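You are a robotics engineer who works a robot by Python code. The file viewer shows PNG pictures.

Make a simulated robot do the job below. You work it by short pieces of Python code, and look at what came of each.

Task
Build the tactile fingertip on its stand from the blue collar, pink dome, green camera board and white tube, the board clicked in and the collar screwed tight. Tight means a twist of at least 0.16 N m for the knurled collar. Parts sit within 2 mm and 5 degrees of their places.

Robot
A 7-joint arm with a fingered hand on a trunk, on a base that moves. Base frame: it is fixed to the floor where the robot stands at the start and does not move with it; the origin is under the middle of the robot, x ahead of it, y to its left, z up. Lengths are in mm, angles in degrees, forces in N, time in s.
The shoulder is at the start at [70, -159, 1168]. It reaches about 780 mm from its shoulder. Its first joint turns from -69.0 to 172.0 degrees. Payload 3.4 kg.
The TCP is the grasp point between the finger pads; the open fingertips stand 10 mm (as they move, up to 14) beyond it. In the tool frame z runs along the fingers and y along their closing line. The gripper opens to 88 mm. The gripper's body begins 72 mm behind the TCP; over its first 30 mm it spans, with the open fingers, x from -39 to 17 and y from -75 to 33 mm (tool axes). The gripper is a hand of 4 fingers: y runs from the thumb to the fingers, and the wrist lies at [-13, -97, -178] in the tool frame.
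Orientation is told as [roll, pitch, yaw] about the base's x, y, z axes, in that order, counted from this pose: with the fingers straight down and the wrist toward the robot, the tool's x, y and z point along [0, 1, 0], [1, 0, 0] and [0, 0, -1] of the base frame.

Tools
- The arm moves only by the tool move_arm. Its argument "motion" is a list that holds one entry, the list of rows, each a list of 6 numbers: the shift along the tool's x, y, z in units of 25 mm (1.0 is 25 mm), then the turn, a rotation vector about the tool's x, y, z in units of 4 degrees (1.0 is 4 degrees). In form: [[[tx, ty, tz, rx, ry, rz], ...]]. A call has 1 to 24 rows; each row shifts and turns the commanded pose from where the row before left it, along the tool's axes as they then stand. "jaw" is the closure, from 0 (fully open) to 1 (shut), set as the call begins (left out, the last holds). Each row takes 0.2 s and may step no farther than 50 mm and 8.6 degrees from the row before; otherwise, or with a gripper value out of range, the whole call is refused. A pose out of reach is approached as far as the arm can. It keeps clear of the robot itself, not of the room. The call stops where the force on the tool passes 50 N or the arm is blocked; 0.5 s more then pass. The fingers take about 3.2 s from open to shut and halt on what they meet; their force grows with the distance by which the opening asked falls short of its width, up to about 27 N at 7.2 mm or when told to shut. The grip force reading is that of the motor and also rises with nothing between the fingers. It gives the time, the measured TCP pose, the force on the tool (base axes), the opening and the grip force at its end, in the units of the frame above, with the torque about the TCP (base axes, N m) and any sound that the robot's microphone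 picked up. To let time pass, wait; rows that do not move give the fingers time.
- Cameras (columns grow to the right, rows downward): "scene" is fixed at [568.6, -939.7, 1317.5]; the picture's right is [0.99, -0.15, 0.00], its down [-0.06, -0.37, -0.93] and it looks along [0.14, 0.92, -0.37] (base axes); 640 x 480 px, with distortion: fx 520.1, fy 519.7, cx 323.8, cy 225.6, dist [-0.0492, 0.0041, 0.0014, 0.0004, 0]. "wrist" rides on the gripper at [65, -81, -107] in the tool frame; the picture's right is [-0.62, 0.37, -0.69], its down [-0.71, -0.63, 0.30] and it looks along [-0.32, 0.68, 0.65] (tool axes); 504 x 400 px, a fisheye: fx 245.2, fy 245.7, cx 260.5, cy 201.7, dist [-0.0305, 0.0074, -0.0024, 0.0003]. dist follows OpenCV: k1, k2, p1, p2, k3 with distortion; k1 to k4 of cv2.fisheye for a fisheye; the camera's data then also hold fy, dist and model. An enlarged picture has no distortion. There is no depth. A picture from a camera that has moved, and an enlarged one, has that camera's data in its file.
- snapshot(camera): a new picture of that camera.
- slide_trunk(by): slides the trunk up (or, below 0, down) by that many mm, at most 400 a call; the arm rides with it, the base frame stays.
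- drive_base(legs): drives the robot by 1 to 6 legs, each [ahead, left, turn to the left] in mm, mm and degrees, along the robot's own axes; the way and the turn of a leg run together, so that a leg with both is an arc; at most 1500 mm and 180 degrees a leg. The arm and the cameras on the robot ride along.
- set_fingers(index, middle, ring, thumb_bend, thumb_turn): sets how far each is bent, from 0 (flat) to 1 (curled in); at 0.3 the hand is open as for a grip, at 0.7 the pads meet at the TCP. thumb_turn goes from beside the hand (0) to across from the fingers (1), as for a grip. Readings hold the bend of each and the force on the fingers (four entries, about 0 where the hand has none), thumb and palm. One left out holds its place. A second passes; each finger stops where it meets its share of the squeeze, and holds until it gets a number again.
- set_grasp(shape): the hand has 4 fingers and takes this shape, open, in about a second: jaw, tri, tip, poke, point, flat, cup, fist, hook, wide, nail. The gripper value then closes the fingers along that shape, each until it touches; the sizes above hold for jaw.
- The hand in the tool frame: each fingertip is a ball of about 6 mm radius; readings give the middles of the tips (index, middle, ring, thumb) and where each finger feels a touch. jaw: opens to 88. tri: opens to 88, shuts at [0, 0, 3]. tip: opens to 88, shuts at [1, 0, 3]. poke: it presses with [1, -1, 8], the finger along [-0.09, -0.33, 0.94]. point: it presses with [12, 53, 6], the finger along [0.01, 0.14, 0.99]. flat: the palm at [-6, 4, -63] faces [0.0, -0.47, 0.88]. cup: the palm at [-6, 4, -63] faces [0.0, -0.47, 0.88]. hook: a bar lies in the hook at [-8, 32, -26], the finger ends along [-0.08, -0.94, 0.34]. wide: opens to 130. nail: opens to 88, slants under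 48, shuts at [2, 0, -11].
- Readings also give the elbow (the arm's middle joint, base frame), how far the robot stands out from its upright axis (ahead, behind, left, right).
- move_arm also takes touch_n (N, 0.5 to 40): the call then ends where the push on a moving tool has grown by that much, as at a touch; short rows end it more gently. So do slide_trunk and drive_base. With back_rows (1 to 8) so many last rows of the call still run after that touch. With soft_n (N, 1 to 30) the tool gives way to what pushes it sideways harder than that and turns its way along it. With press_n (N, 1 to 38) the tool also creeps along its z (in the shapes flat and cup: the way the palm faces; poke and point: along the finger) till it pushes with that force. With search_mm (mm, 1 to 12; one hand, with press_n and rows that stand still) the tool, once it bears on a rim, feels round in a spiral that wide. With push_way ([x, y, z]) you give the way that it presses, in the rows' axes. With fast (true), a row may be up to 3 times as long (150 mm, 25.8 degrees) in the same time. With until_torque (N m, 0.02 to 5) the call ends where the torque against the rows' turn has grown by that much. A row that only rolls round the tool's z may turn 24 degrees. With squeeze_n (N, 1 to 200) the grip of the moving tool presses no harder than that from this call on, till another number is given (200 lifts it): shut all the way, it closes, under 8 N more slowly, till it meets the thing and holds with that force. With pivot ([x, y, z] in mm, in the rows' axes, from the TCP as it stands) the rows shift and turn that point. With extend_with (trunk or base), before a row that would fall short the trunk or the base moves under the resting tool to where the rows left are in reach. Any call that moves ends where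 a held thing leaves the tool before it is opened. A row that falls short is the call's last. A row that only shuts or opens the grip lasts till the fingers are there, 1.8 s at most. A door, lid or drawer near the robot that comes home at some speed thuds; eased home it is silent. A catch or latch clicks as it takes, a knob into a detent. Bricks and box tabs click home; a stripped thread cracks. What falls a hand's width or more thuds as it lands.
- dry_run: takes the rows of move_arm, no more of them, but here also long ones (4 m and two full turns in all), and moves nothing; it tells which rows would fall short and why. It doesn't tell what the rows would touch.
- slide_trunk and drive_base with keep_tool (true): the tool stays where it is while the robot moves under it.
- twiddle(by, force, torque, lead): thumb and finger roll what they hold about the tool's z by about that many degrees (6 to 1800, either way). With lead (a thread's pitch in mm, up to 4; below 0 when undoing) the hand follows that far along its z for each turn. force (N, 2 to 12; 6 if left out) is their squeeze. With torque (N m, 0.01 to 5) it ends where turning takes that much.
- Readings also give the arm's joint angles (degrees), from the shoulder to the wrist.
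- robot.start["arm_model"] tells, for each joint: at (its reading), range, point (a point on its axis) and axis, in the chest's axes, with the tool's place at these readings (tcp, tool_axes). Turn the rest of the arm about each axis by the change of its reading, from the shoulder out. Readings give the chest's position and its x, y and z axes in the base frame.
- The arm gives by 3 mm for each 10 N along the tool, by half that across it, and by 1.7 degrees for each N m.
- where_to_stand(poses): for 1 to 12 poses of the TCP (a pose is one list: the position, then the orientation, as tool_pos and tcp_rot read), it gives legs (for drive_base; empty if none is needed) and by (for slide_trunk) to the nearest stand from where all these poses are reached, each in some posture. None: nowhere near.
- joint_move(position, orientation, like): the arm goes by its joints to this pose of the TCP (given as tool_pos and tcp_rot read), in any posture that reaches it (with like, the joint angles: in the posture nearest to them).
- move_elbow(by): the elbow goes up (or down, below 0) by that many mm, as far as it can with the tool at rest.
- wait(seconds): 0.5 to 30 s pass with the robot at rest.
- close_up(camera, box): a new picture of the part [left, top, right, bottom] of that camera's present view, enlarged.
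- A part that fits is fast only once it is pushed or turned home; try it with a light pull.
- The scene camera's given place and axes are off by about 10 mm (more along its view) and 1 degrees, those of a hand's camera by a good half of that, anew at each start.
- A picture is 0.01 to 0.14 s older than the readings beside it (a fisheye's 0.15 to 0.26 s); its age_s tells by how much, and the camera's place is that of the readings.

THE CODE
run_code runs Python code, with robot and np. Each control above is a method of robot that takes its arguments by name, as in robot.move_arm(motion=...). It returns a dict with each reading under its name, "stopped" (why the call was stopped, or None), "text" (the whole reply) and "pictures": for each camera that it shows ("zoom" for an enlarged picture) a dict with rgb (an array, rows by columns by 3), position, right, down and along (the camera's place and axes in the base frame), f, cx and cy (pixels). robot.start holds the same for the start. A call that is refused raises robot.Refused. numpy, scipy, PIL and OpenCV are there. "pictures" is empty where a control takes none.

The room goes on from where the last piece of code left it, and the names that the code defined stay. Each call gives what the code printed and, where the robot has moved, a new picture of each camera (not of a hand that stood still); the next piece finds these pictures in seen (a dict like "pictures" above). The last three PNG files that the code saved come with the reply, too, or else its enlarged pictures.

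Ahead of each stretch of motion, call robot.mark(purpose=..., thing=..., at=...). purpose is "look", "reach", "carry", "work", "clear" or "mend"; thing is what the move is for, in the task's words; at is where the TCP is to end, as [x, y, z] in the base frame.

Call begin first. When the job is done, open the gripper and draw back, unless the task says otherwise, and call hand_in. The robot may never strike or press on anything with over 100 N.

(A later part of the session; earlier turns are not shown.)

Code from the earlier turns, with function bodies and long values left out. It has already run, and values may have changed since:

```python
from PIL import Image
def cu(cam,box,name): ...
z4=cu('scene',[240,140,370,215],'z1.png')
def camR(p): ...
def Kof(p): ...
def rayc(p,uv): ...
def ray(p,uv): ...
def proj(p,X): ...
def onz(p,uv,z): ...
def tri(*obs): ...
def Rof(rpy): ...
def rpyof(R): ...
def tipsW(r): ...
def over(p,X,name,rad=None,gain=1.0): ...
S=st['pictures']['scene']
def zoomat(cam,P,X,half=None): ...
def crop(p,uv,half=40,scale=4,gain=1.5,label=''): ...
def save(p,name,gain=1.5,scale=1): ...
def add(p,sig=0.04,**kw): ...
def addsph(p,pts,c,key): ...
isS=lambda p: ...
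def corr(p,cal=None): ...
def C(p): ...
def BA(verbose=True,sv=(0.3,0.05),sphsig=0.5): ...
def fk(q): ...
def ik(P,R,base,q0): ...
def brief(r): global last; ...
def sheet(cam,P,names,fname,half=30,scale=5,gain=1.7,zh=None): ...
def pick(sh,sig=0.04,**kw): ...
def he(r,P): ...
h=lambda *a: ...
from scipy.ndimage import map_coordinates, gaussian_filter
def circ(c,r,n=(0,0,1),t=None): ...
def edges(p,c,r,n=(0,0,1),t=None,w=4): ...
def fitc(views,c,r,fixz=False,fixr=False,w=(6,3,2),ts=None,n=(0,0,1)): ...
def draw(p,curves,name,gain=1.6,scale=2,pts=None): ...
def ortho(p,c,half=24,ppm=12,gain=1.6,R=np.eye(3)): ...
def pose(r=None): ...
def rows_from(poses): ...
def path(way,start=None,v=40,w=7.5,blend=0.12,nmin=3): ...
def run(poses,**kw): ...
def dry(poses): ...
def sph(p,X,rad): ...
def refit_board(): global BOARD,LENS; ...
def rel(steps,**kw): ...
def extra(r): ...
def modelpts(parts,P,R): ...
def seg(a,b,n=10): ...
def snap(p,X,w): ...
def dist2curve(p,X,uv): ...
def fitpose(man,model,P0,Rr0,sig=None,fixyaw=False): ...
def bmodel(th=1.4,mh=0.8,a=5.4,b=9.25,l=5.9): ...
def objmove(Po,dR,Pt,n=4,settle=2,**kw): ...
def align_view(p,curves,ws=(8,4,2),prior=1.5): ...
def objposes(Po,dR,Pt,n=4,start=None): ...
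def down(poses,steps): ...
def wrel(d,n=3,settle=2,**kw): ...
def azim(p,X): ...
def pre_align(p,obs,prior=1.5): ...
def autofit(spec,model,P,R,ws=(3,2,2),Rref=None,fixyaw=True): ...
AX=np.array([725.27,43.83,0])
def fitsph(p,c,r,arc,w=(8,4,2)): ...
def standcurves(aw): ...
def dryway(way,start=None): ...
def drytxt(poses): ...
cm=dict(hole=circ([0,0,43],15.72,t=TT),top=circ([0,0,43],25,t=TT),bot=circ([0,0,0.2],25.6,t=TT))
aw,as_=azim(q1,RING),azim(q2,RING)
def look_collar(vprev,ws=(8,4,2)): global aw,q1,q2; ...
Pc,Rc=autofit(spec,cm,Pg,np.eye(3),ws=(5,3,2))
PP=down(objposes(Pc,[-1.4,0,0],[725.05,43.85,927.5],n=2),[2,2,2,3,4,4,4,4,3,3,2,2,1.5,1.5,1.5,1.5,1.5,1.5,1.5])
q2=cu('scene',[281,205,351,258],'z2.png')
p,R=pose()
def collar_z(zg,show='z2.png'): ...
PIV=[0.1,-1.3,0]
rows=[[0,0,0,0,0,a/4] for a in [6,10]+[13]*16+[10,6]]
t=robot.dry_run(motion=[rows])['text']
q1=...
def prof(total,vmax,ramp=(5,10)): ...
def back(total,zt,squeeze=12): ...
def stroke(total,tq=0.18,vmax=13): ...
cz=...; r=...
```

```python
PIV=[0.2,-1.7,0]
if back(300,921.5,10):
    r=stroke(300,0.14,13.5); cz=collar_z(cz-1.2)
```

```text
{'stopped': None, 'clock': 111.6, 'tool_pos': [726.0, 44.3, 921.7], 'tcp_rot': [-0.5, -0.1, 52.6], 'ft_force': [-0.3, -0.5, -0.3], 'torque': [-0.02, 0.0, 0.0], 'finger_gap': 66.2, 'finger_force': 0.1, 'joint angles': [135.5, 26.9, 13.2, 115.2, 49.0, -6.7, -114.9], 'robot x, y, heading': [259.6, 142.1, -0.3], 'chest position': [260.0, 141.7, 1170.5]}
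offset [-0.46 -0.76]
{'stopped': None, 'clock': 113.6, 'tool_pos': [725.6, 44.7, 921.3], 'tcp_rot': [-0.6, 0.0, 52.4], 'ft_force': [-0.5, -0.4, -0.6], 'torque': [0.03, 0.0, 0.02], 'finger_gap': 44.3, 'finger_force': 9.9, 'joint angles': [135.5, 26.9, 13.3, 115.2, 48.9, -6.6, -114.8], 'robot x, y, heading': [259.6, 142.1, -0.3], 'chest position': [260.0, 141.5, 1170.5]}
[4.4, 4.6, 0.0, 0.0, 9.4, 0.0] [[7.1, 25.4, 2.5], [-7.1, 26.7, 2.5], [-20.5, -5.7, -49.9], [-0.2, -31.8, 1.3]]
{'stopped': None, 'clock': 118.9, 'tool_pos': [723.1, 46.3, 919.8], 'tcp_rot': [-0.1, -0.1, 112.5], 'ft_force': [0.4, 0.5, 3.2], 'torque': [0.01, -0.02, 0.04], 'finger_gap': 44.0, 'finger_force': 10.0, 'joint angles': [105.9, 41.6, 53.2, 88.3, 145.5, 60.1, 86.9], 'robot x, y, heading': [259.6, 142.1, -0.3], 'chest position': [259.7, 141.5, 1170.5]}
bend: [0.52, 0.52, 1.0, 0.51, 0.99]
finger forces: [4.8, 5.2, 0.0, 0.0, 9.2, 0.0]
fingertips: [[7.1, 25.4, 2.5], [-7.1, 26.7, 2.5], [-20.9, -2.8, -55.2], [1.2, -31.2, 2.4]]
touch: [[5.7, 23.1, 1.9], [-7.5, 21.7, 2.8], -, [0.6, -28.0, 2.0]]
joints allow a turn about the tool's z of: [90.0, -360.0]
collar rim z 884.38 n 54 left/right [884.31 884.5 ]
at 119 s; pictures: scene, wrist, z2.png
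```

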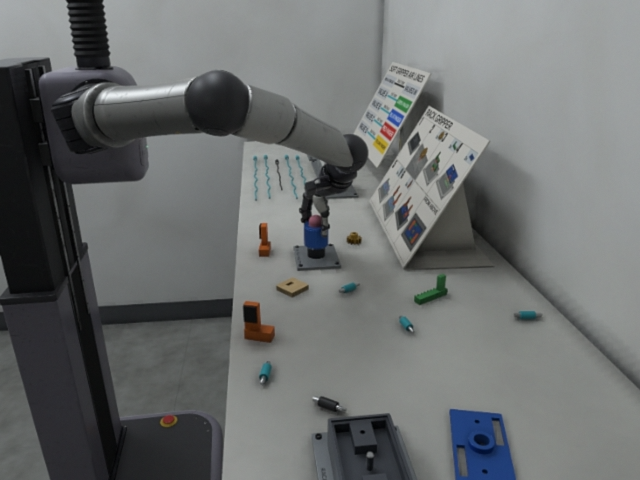

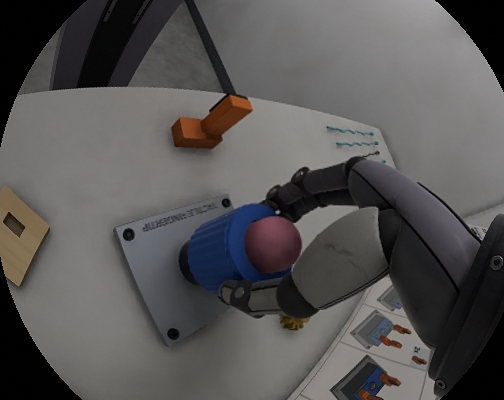

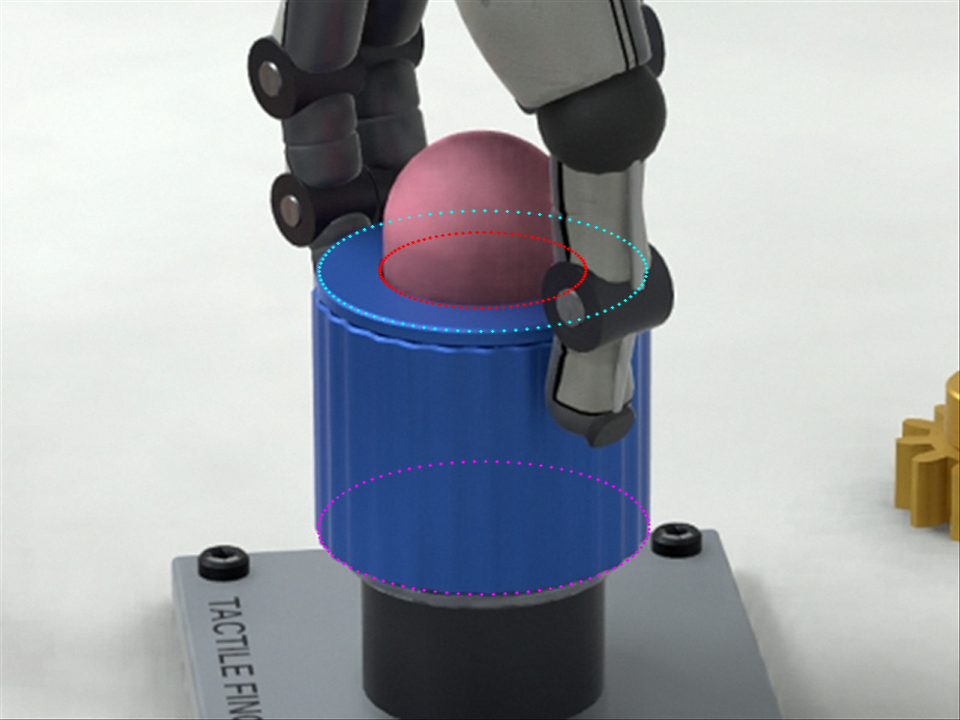

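```python
if back(300,920.5,10):
    r=stroke(300,0.14,13.5); cz=collar_z(cz-1.0)
```

```text
{'stopped': None, 'clock': 124.9, 'tool_pos': [726.0, 44.4, 920.5], 'tcp_rot': [-0.5, 0.0, 52.6], 'ft_force': [-0.4, 0.2, 0.2], 'torque': [-0.01, 0.01, 0.02], 'finger_gap': 65.1, 'finger_force': 0.0, 'joint angles': [135.3, 27.3, 13.5, 115.2, 47.4, -6.3, -113.7], 'robot x, y, heading': [259.5, 142.1, -0.3], 'chest position': [259.9, 141.4, 1170.2]}
offset [-0.46 -0.66]
{'stopped': None, 'clock': 126.9, 'tool_pos': [726.7, 44.1, 920.6], 'tcp_rot': [-0.6, 0.0, 52.5], 'ft_force': [0.7, 0.3, 0.4], 'torque': [0.01, 0.01, 0.02], 'finger_gap': 45.9, 'finger_force': 9.9, 'joint angles': [135.3, 27.3, 13.6, 115.2, 47.4, -6.2, -113.6], 'robot x, y, heading': [259.6, 142.1, -0.3], 'chest position': [260.1, 141.6, 1170.2]}
[4.6, 4.8, 0.1, 0.0, 8.7, 0.0] [[6.9, 25.8, 2.9], [-7.0, 25.7, 3.9], [-21.0, -6.3, -50.6], [0.1, -32.1, 3.0]]
{'stopped': 'stopped in row 23: the torque grew by the amount asked; the commanded pose is now the measured one', 'clock': 131.8, 'tool_pos': [723.9, 46.7, 918.9], 'tcp_rot': [0.4, -0.1, 146.4], 'ft_force': [-1.2, 1.3, 0.5], 'torque': [-0.06, 0.0, -0.06], 'finger_gap': 43.7, 'finger_force': 10.0, 'joint angles': [101.5, 30.9, 56.5, 75.6, 142.8, 82.1, 61.7], 'robot x, y, heading': [259.6, 142.2, -0.3], 'chest position': [262.5, 142.9, 1169.8]}
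bend: [0.52, 0.53, 1.0, 0.5, 0.96]
finger forces: [5.3, 5.0, 0.1, 0.0, 8.7, 0.0]
fingertips: [[6.9, 25.8, 2.9], [-8.2, 24.4, 3.4], [-21.2, -3.1, -56.1], [4.7, -33.1, 2.4]]
touch: [[7.6, 21.1, 3.4], [-5.8, 21.5, 3.7], -, [4.0, -28.9, 1.5]]
joints allow a turn about the tool's z of: [120.0, -360.0]
stopped in row 23: the torque grew by the amount asked; the commanded pose is now the measured one
collar rim z 883.19 n 54 left/right [883.19 883.31]
at 132 s; pictures: scene, wrist, z2.png
```

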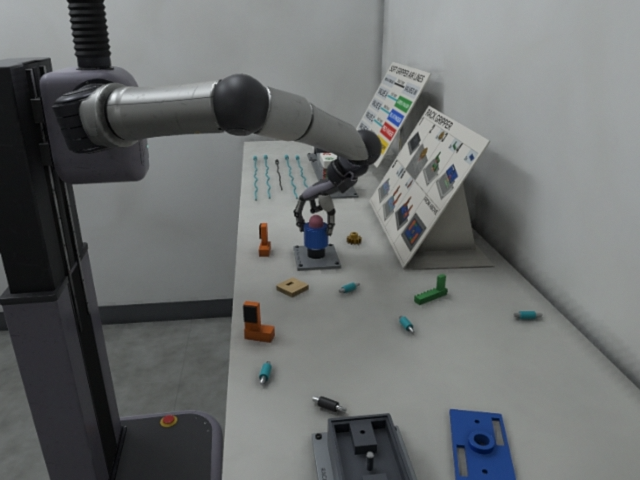

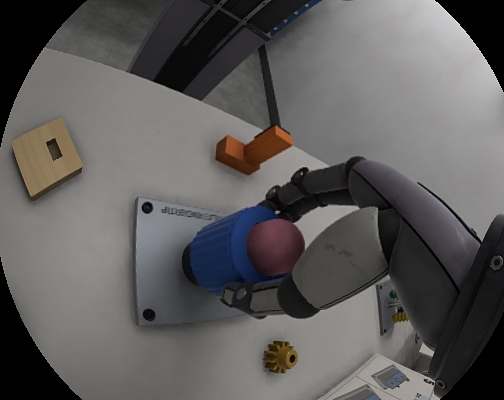

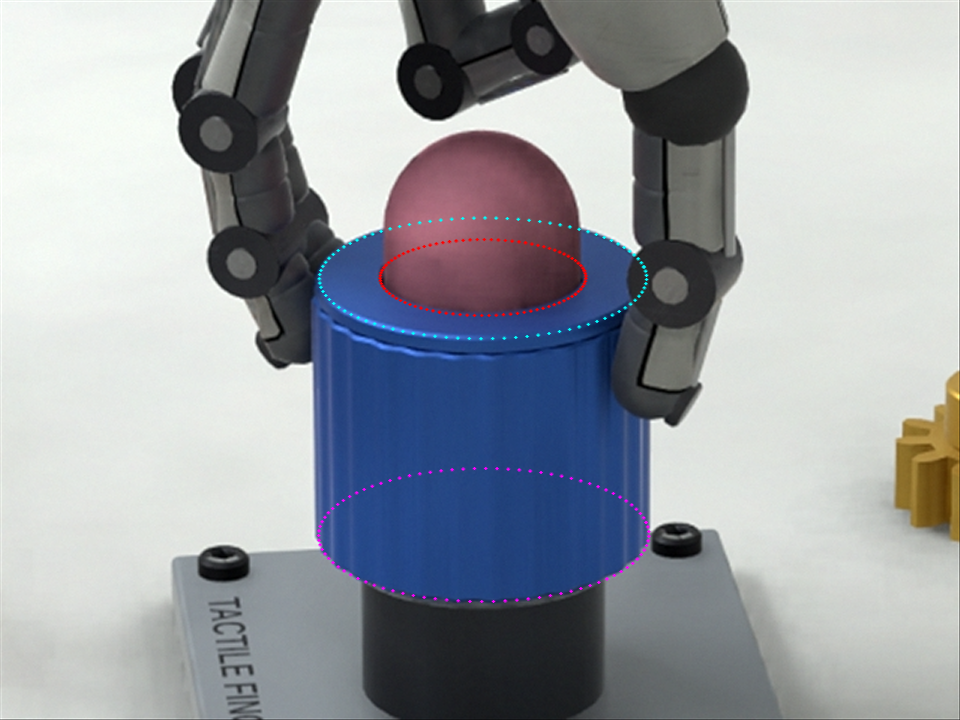

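```python
def knurl():
    p=C(robot.close_up(camera='scene',box=[296,222,336,252])['pictures']['zoom'])
    t=np.arange(as_-45,as_+45,0.25); v=0
    for z in np.arange(889,900,0.5):
        u=proj(p,circ(AX+[0,0,z],25.6,t=t)); v=v+map_coordinates(p['rgb'].astype(float).sum(2),[u[:,1],u[:,0]],order=1)
    v=v-np.polyval(np.polyfit(t,v,3),t); c=(v*np.hanning(len(t))*np.exp(1j*np.radians(t)*24)).sum()
    return round(float(np.degrees(np.angle(c))/24),1)
print('knurl phase',knurl())
robot.mark(purpose='work',thing='blue collar',at=[724,46,919])
r=robot.move_arm(motion=[[[0]*6]*2+[[0,0,0,0,0,0.5]]*7+[[0]*6]*2],jaw=1,squeeze_n=18,until_torque=0.36,pivot=PIV); brief(r); extra(r)
print('knurl phase',knurl())
```

```text
knurl phase 6.2
{'stopped': None, 'clock': 134.6, 'tool_pos': [720.8, 44.2, 918.2], 'tcp_rot': [0.4, 0.0, 132.9], 'ft_force': [-2.5, -2.8, 0.9], 'torque': [-0.01, -0.01, 0.27], 'finger_gap': 41.2, 'finger_force': 18.3, 'joint angles': [103.0, 35.3, 55.5, 80.4, 144.6, 74.0, 71.6], 'robot x, y, heading': [259.6, 142.1, -0.3], 'chest position': [259.3, 141.3, 1170.7]}
mean force: [-2.92, -3.42, 1.22]
bend: [0.53, 0.52, 1.0, 0.49, 1.0]
finger forces: [9.1, 10.1, 0.1, 0.1, 18.1, 0.1]
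fingertips: [[8.0, 24.1, 3.1], [-6.7, 26.4, 3.7], [-21.2, -3.1, -56.1], [-2.8, -32.3, 1.8]]
touch: [[7.1, 21.2, 3.0], [-7.2, 21.7, 3.1], -, [-2.6, -28.9, 1.6]]
joints allow a turn about the tool's z of: [110.0, -360.0]
knurl phase -6.4
at 135 s; pictures: scene, wrist, 231_zoom.png, 233_zoom.png
```

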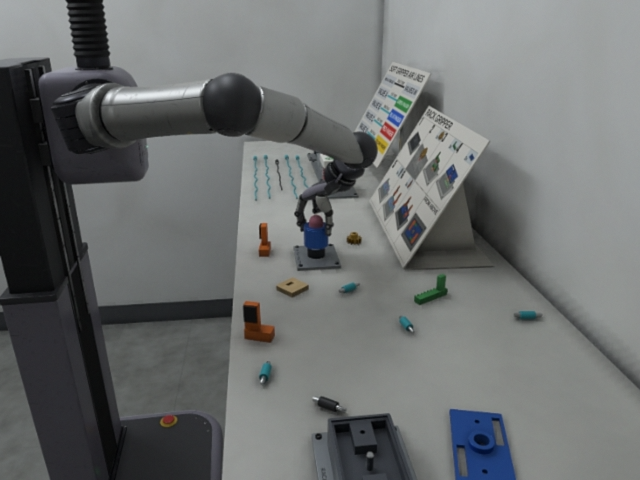

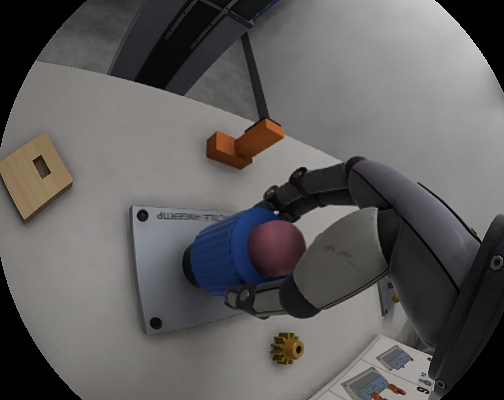

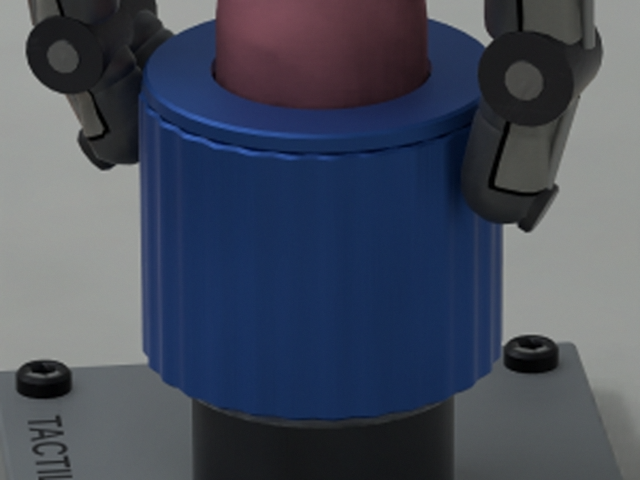

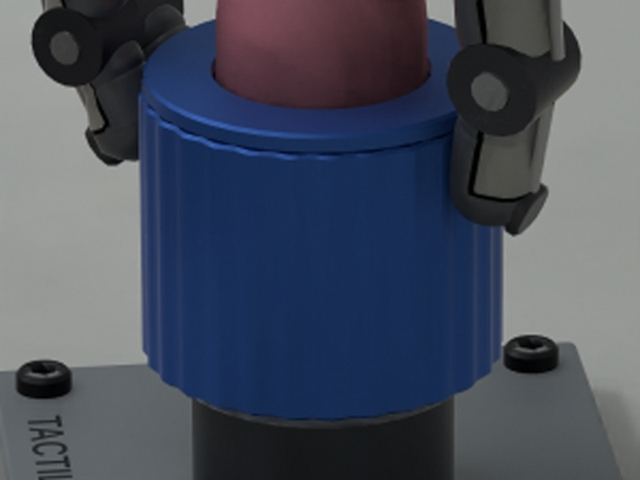

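```python
tq=[]
for i in range(3):
    r=robot.wait(seconds=0.5); F=np.array(r['ft_force']); d=(np.array(r['tool_pos'])-AX)/1000
    tq.append(r['torque'][2]+d[0]*F[1]-d[1]*F[0]); print(r['torque'],r['ft_force'],[l for l in r['text'].split('\n') if 'heard' in l])
last=r; print('torque about the collar axis',np.round(tq,3)); cz=collar_z(883.2)
```

```text
[-0.01, 0.01, 0.33] [-2.0, -1.8, 1.3] []
[-0.04, 0.01, 0.32] [-1.5, -0.9, 0.8] []
[0.04, -0.02, 0.3] [-1.0, -1.5, 1.3] []
torque about the collar axis [0.34 0.33 0.31]
collar rim z 883.2 n 54 left/right [883.2  883.33]
at 136 s; pictures: scene, wrist, z2.png
```

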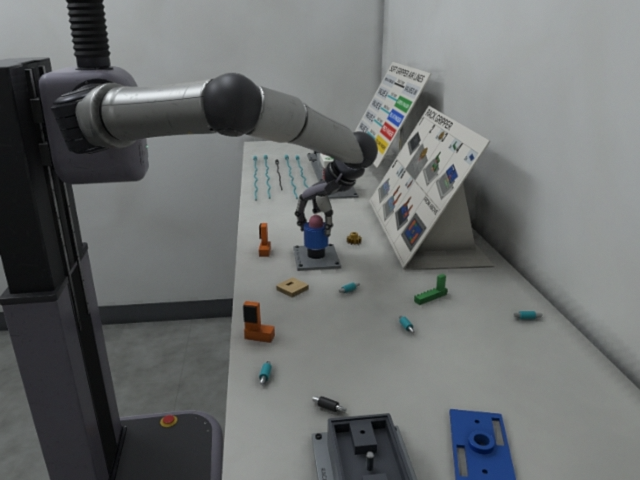

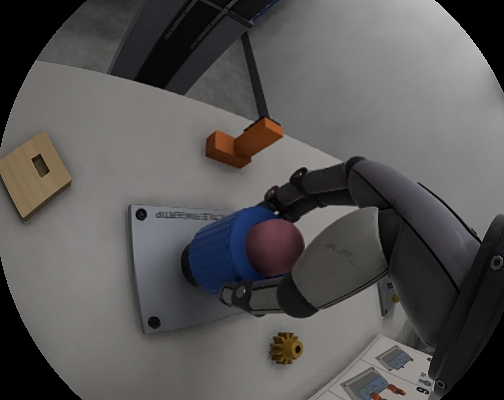

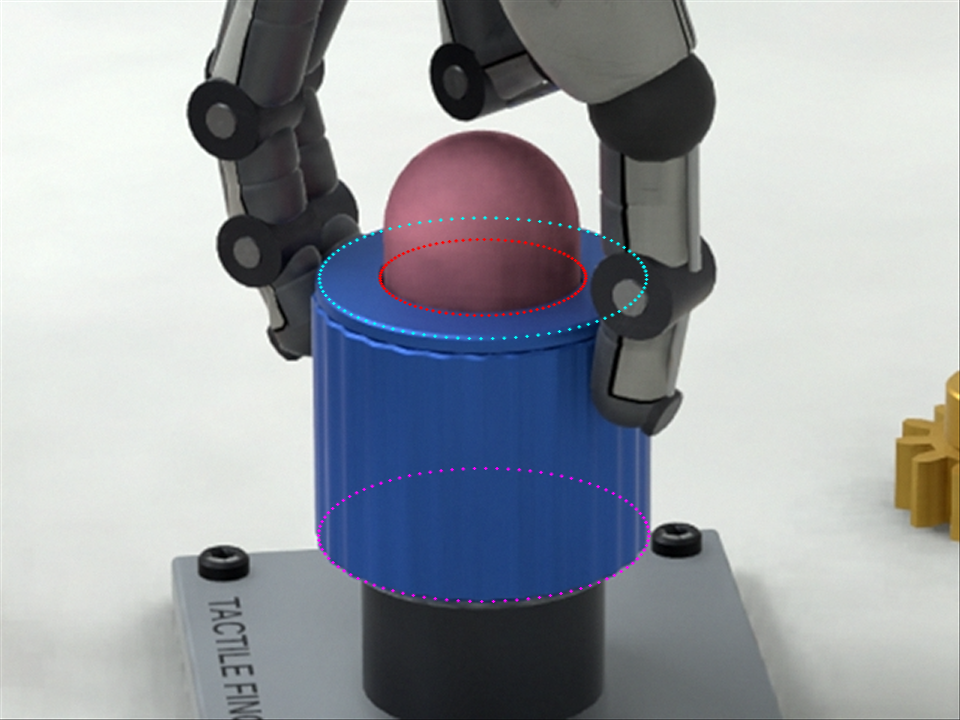

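```python
robot.mark(purpose='clear',thing='blue collar',at=[680,30,1060])
r=rel([[0,0,0]],jaw=0.22); extra(r)
p,R=pose(); y=rpyof(R)[2]
PP=path([(p+[0,0,75],[0,0,y]),([680,30,1060],[0,0,y])],v=28)
t=drytxt(PP);print(t)
if t.startswith('every'): r=run(PP,jaw=0); extra(r)
```

```text
{'stopped': None, 'clock': 137.7, 'tool_pos': [722.4, 44.4, 916.9], 'tcp_rot': [0.2, 0.0, 132.4], 'ft_force': [-0.1, 0.3, -0.7], 'torque': [0.0, 0.01, -0.01], 'finger_gap': 70.0, 'finger_force': 0.0, 'joint angles': [102.9, 35.3, 55.5, 80.3, 144.8, 73.7, 71.8], 'robot x, y, heading': [259.6, 142.1, -0.3], 'chest position': [260.2, 141.2, 1168.9]}
mean force: [-0.81, -0.09, 0.41]
bend: [0.39, 0.39, 0.95, 0.38, 0.99]
finger forces: [0.1, 0.0, 0.0, 0.1, 0.1, 0.0]
fingertips: [[7.7, 39.7, 4.4], [-7.9, 40.0, 4.3], [-20.7, -5.7, -47.4], [0.2, -40.9, 2.8]]
joints allow a turn about the tool's z of: [110.0, -360.0]
every row is in reach
{'stopped': None, 'clock': 139.8, 'tool_pos': [680.6, 30.9, 1061.3], 'tcp_rot': [0.1, 0.1, 132.4], 'ft_force': [-0.6, 0.1, 0.7], 'torque': [-0.01, 0.0, 0.0], 'finger_gap': 85.2, 'finger_force': 0.1, 'joint angles': [122.4, 45.2, 58.3, 94.0, 148.9, 84.5, 83.6], 'robot x, y, heading': [259.6, 142.1, -0.3], 'chest position': [260.0, 141.1, 1168.9]}
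bend: [0.31, 0.3, 0.95, 0.32, 0.97]
finger forces: [0.1, 0.0, 0.0, 0.1, 0.1, 0.1]
fingertips: [[7.1, 47.5, 2.7], [-7.6, 50.0, 4.0], [-21.1, -6.2, -45.9], [-0.2, -50.2, 1.4]]
joints allow a turn about the tool's z of: [90.0, -270.0]
at 140 s; pictures: scene, wrist
```

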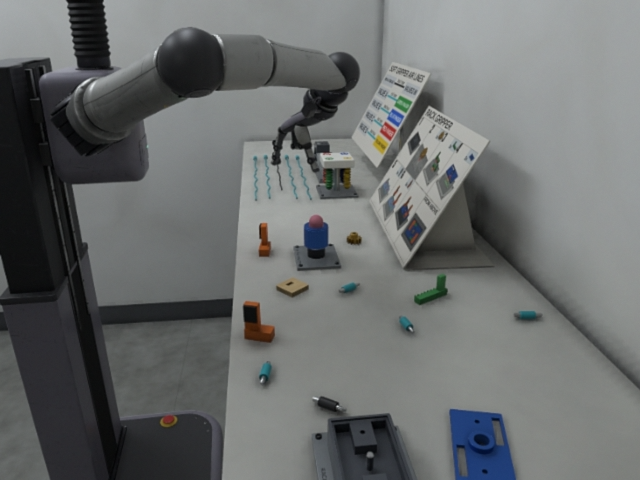

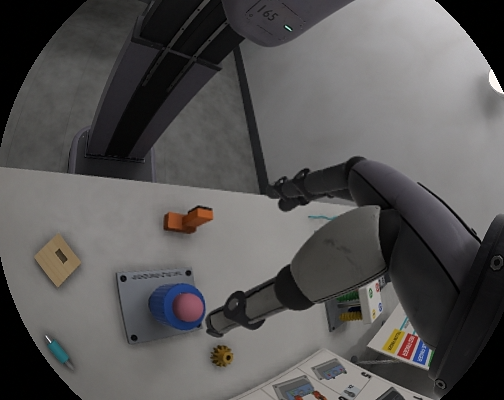

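```python
cz=collar_z(883.2,None)
fz=cu('scene',[286,208,346,268],'z1.png')
a=fitsph(C(fz),AX+[0,0,934.2],14.95,70);print('dome sphere',a)
draw(C(fz),sph(C(fz),AX+[0,0,934.2],14.95)+[AX+[0,0,cz]+x[::3] for x in cm.values()],'z1.png',1.5,1.5)
Sn=robot.snapshot(camera='scene')['pictures']['scene']
Image.fromarray(np.hstack([S['rgb'][120:,215:],Sn['rgb'][120:,215:]])).resize((1700,720),Image.LANCZOS).save('z2.png')
hz=cu('scene',[240,140,370,215],'z3.png');Image.fromarray(np.hstack([z4['rgb'],hz['rgb']])).save('z3.png')
```

```text
collar rim z 883.2 n 54 left/right [883.2  883.33]
dome sphere (array([725.27,  43.83, 934.13]), np.float64(14.95571509149039))
at 140 s; pictures: z1.png, z2.png, z3.png
```

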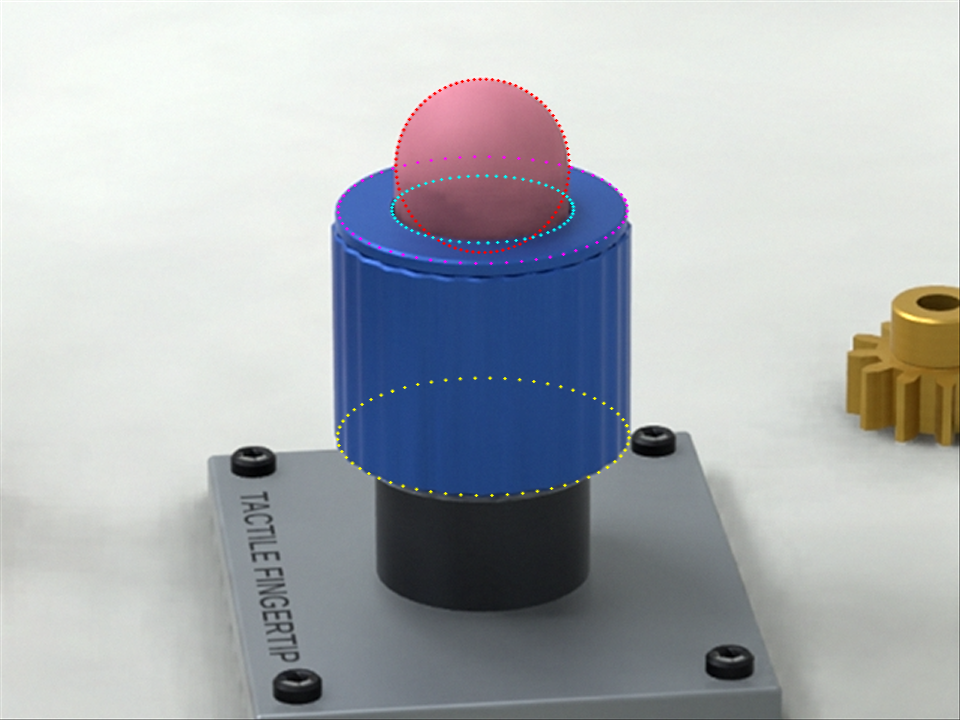

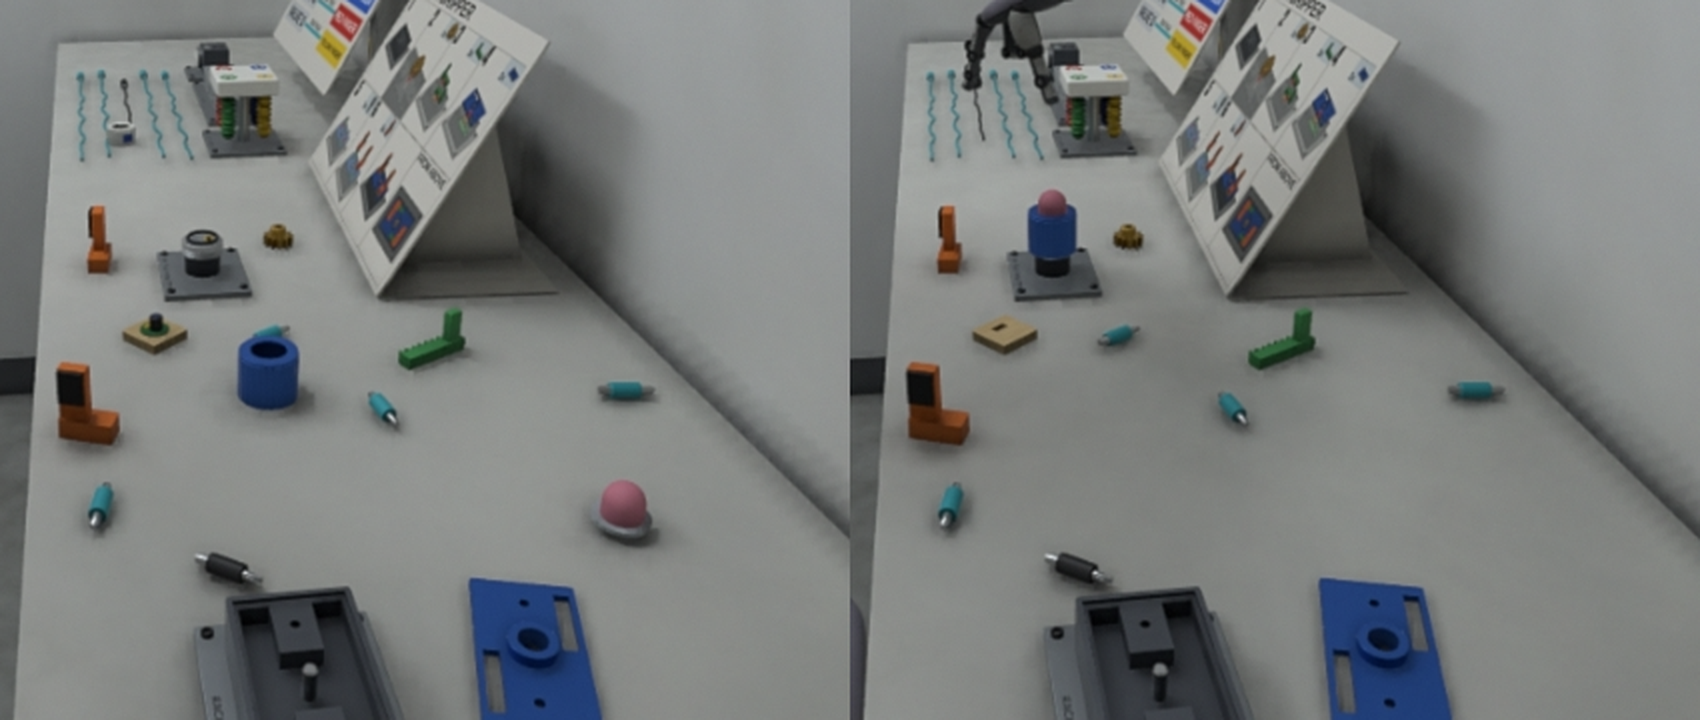

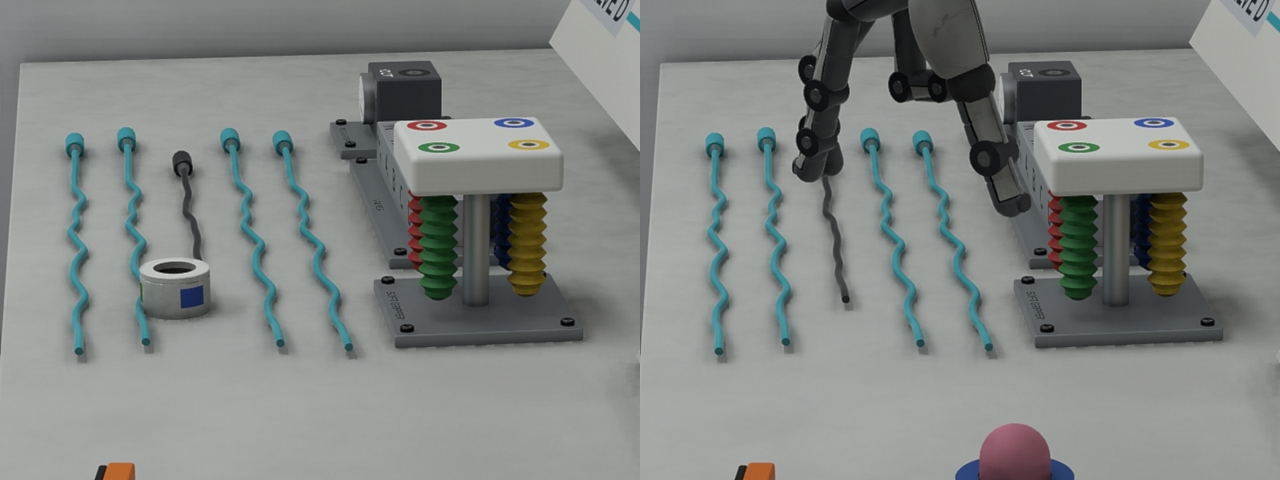

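Request:
hand_in()

```text
Handed in.
```

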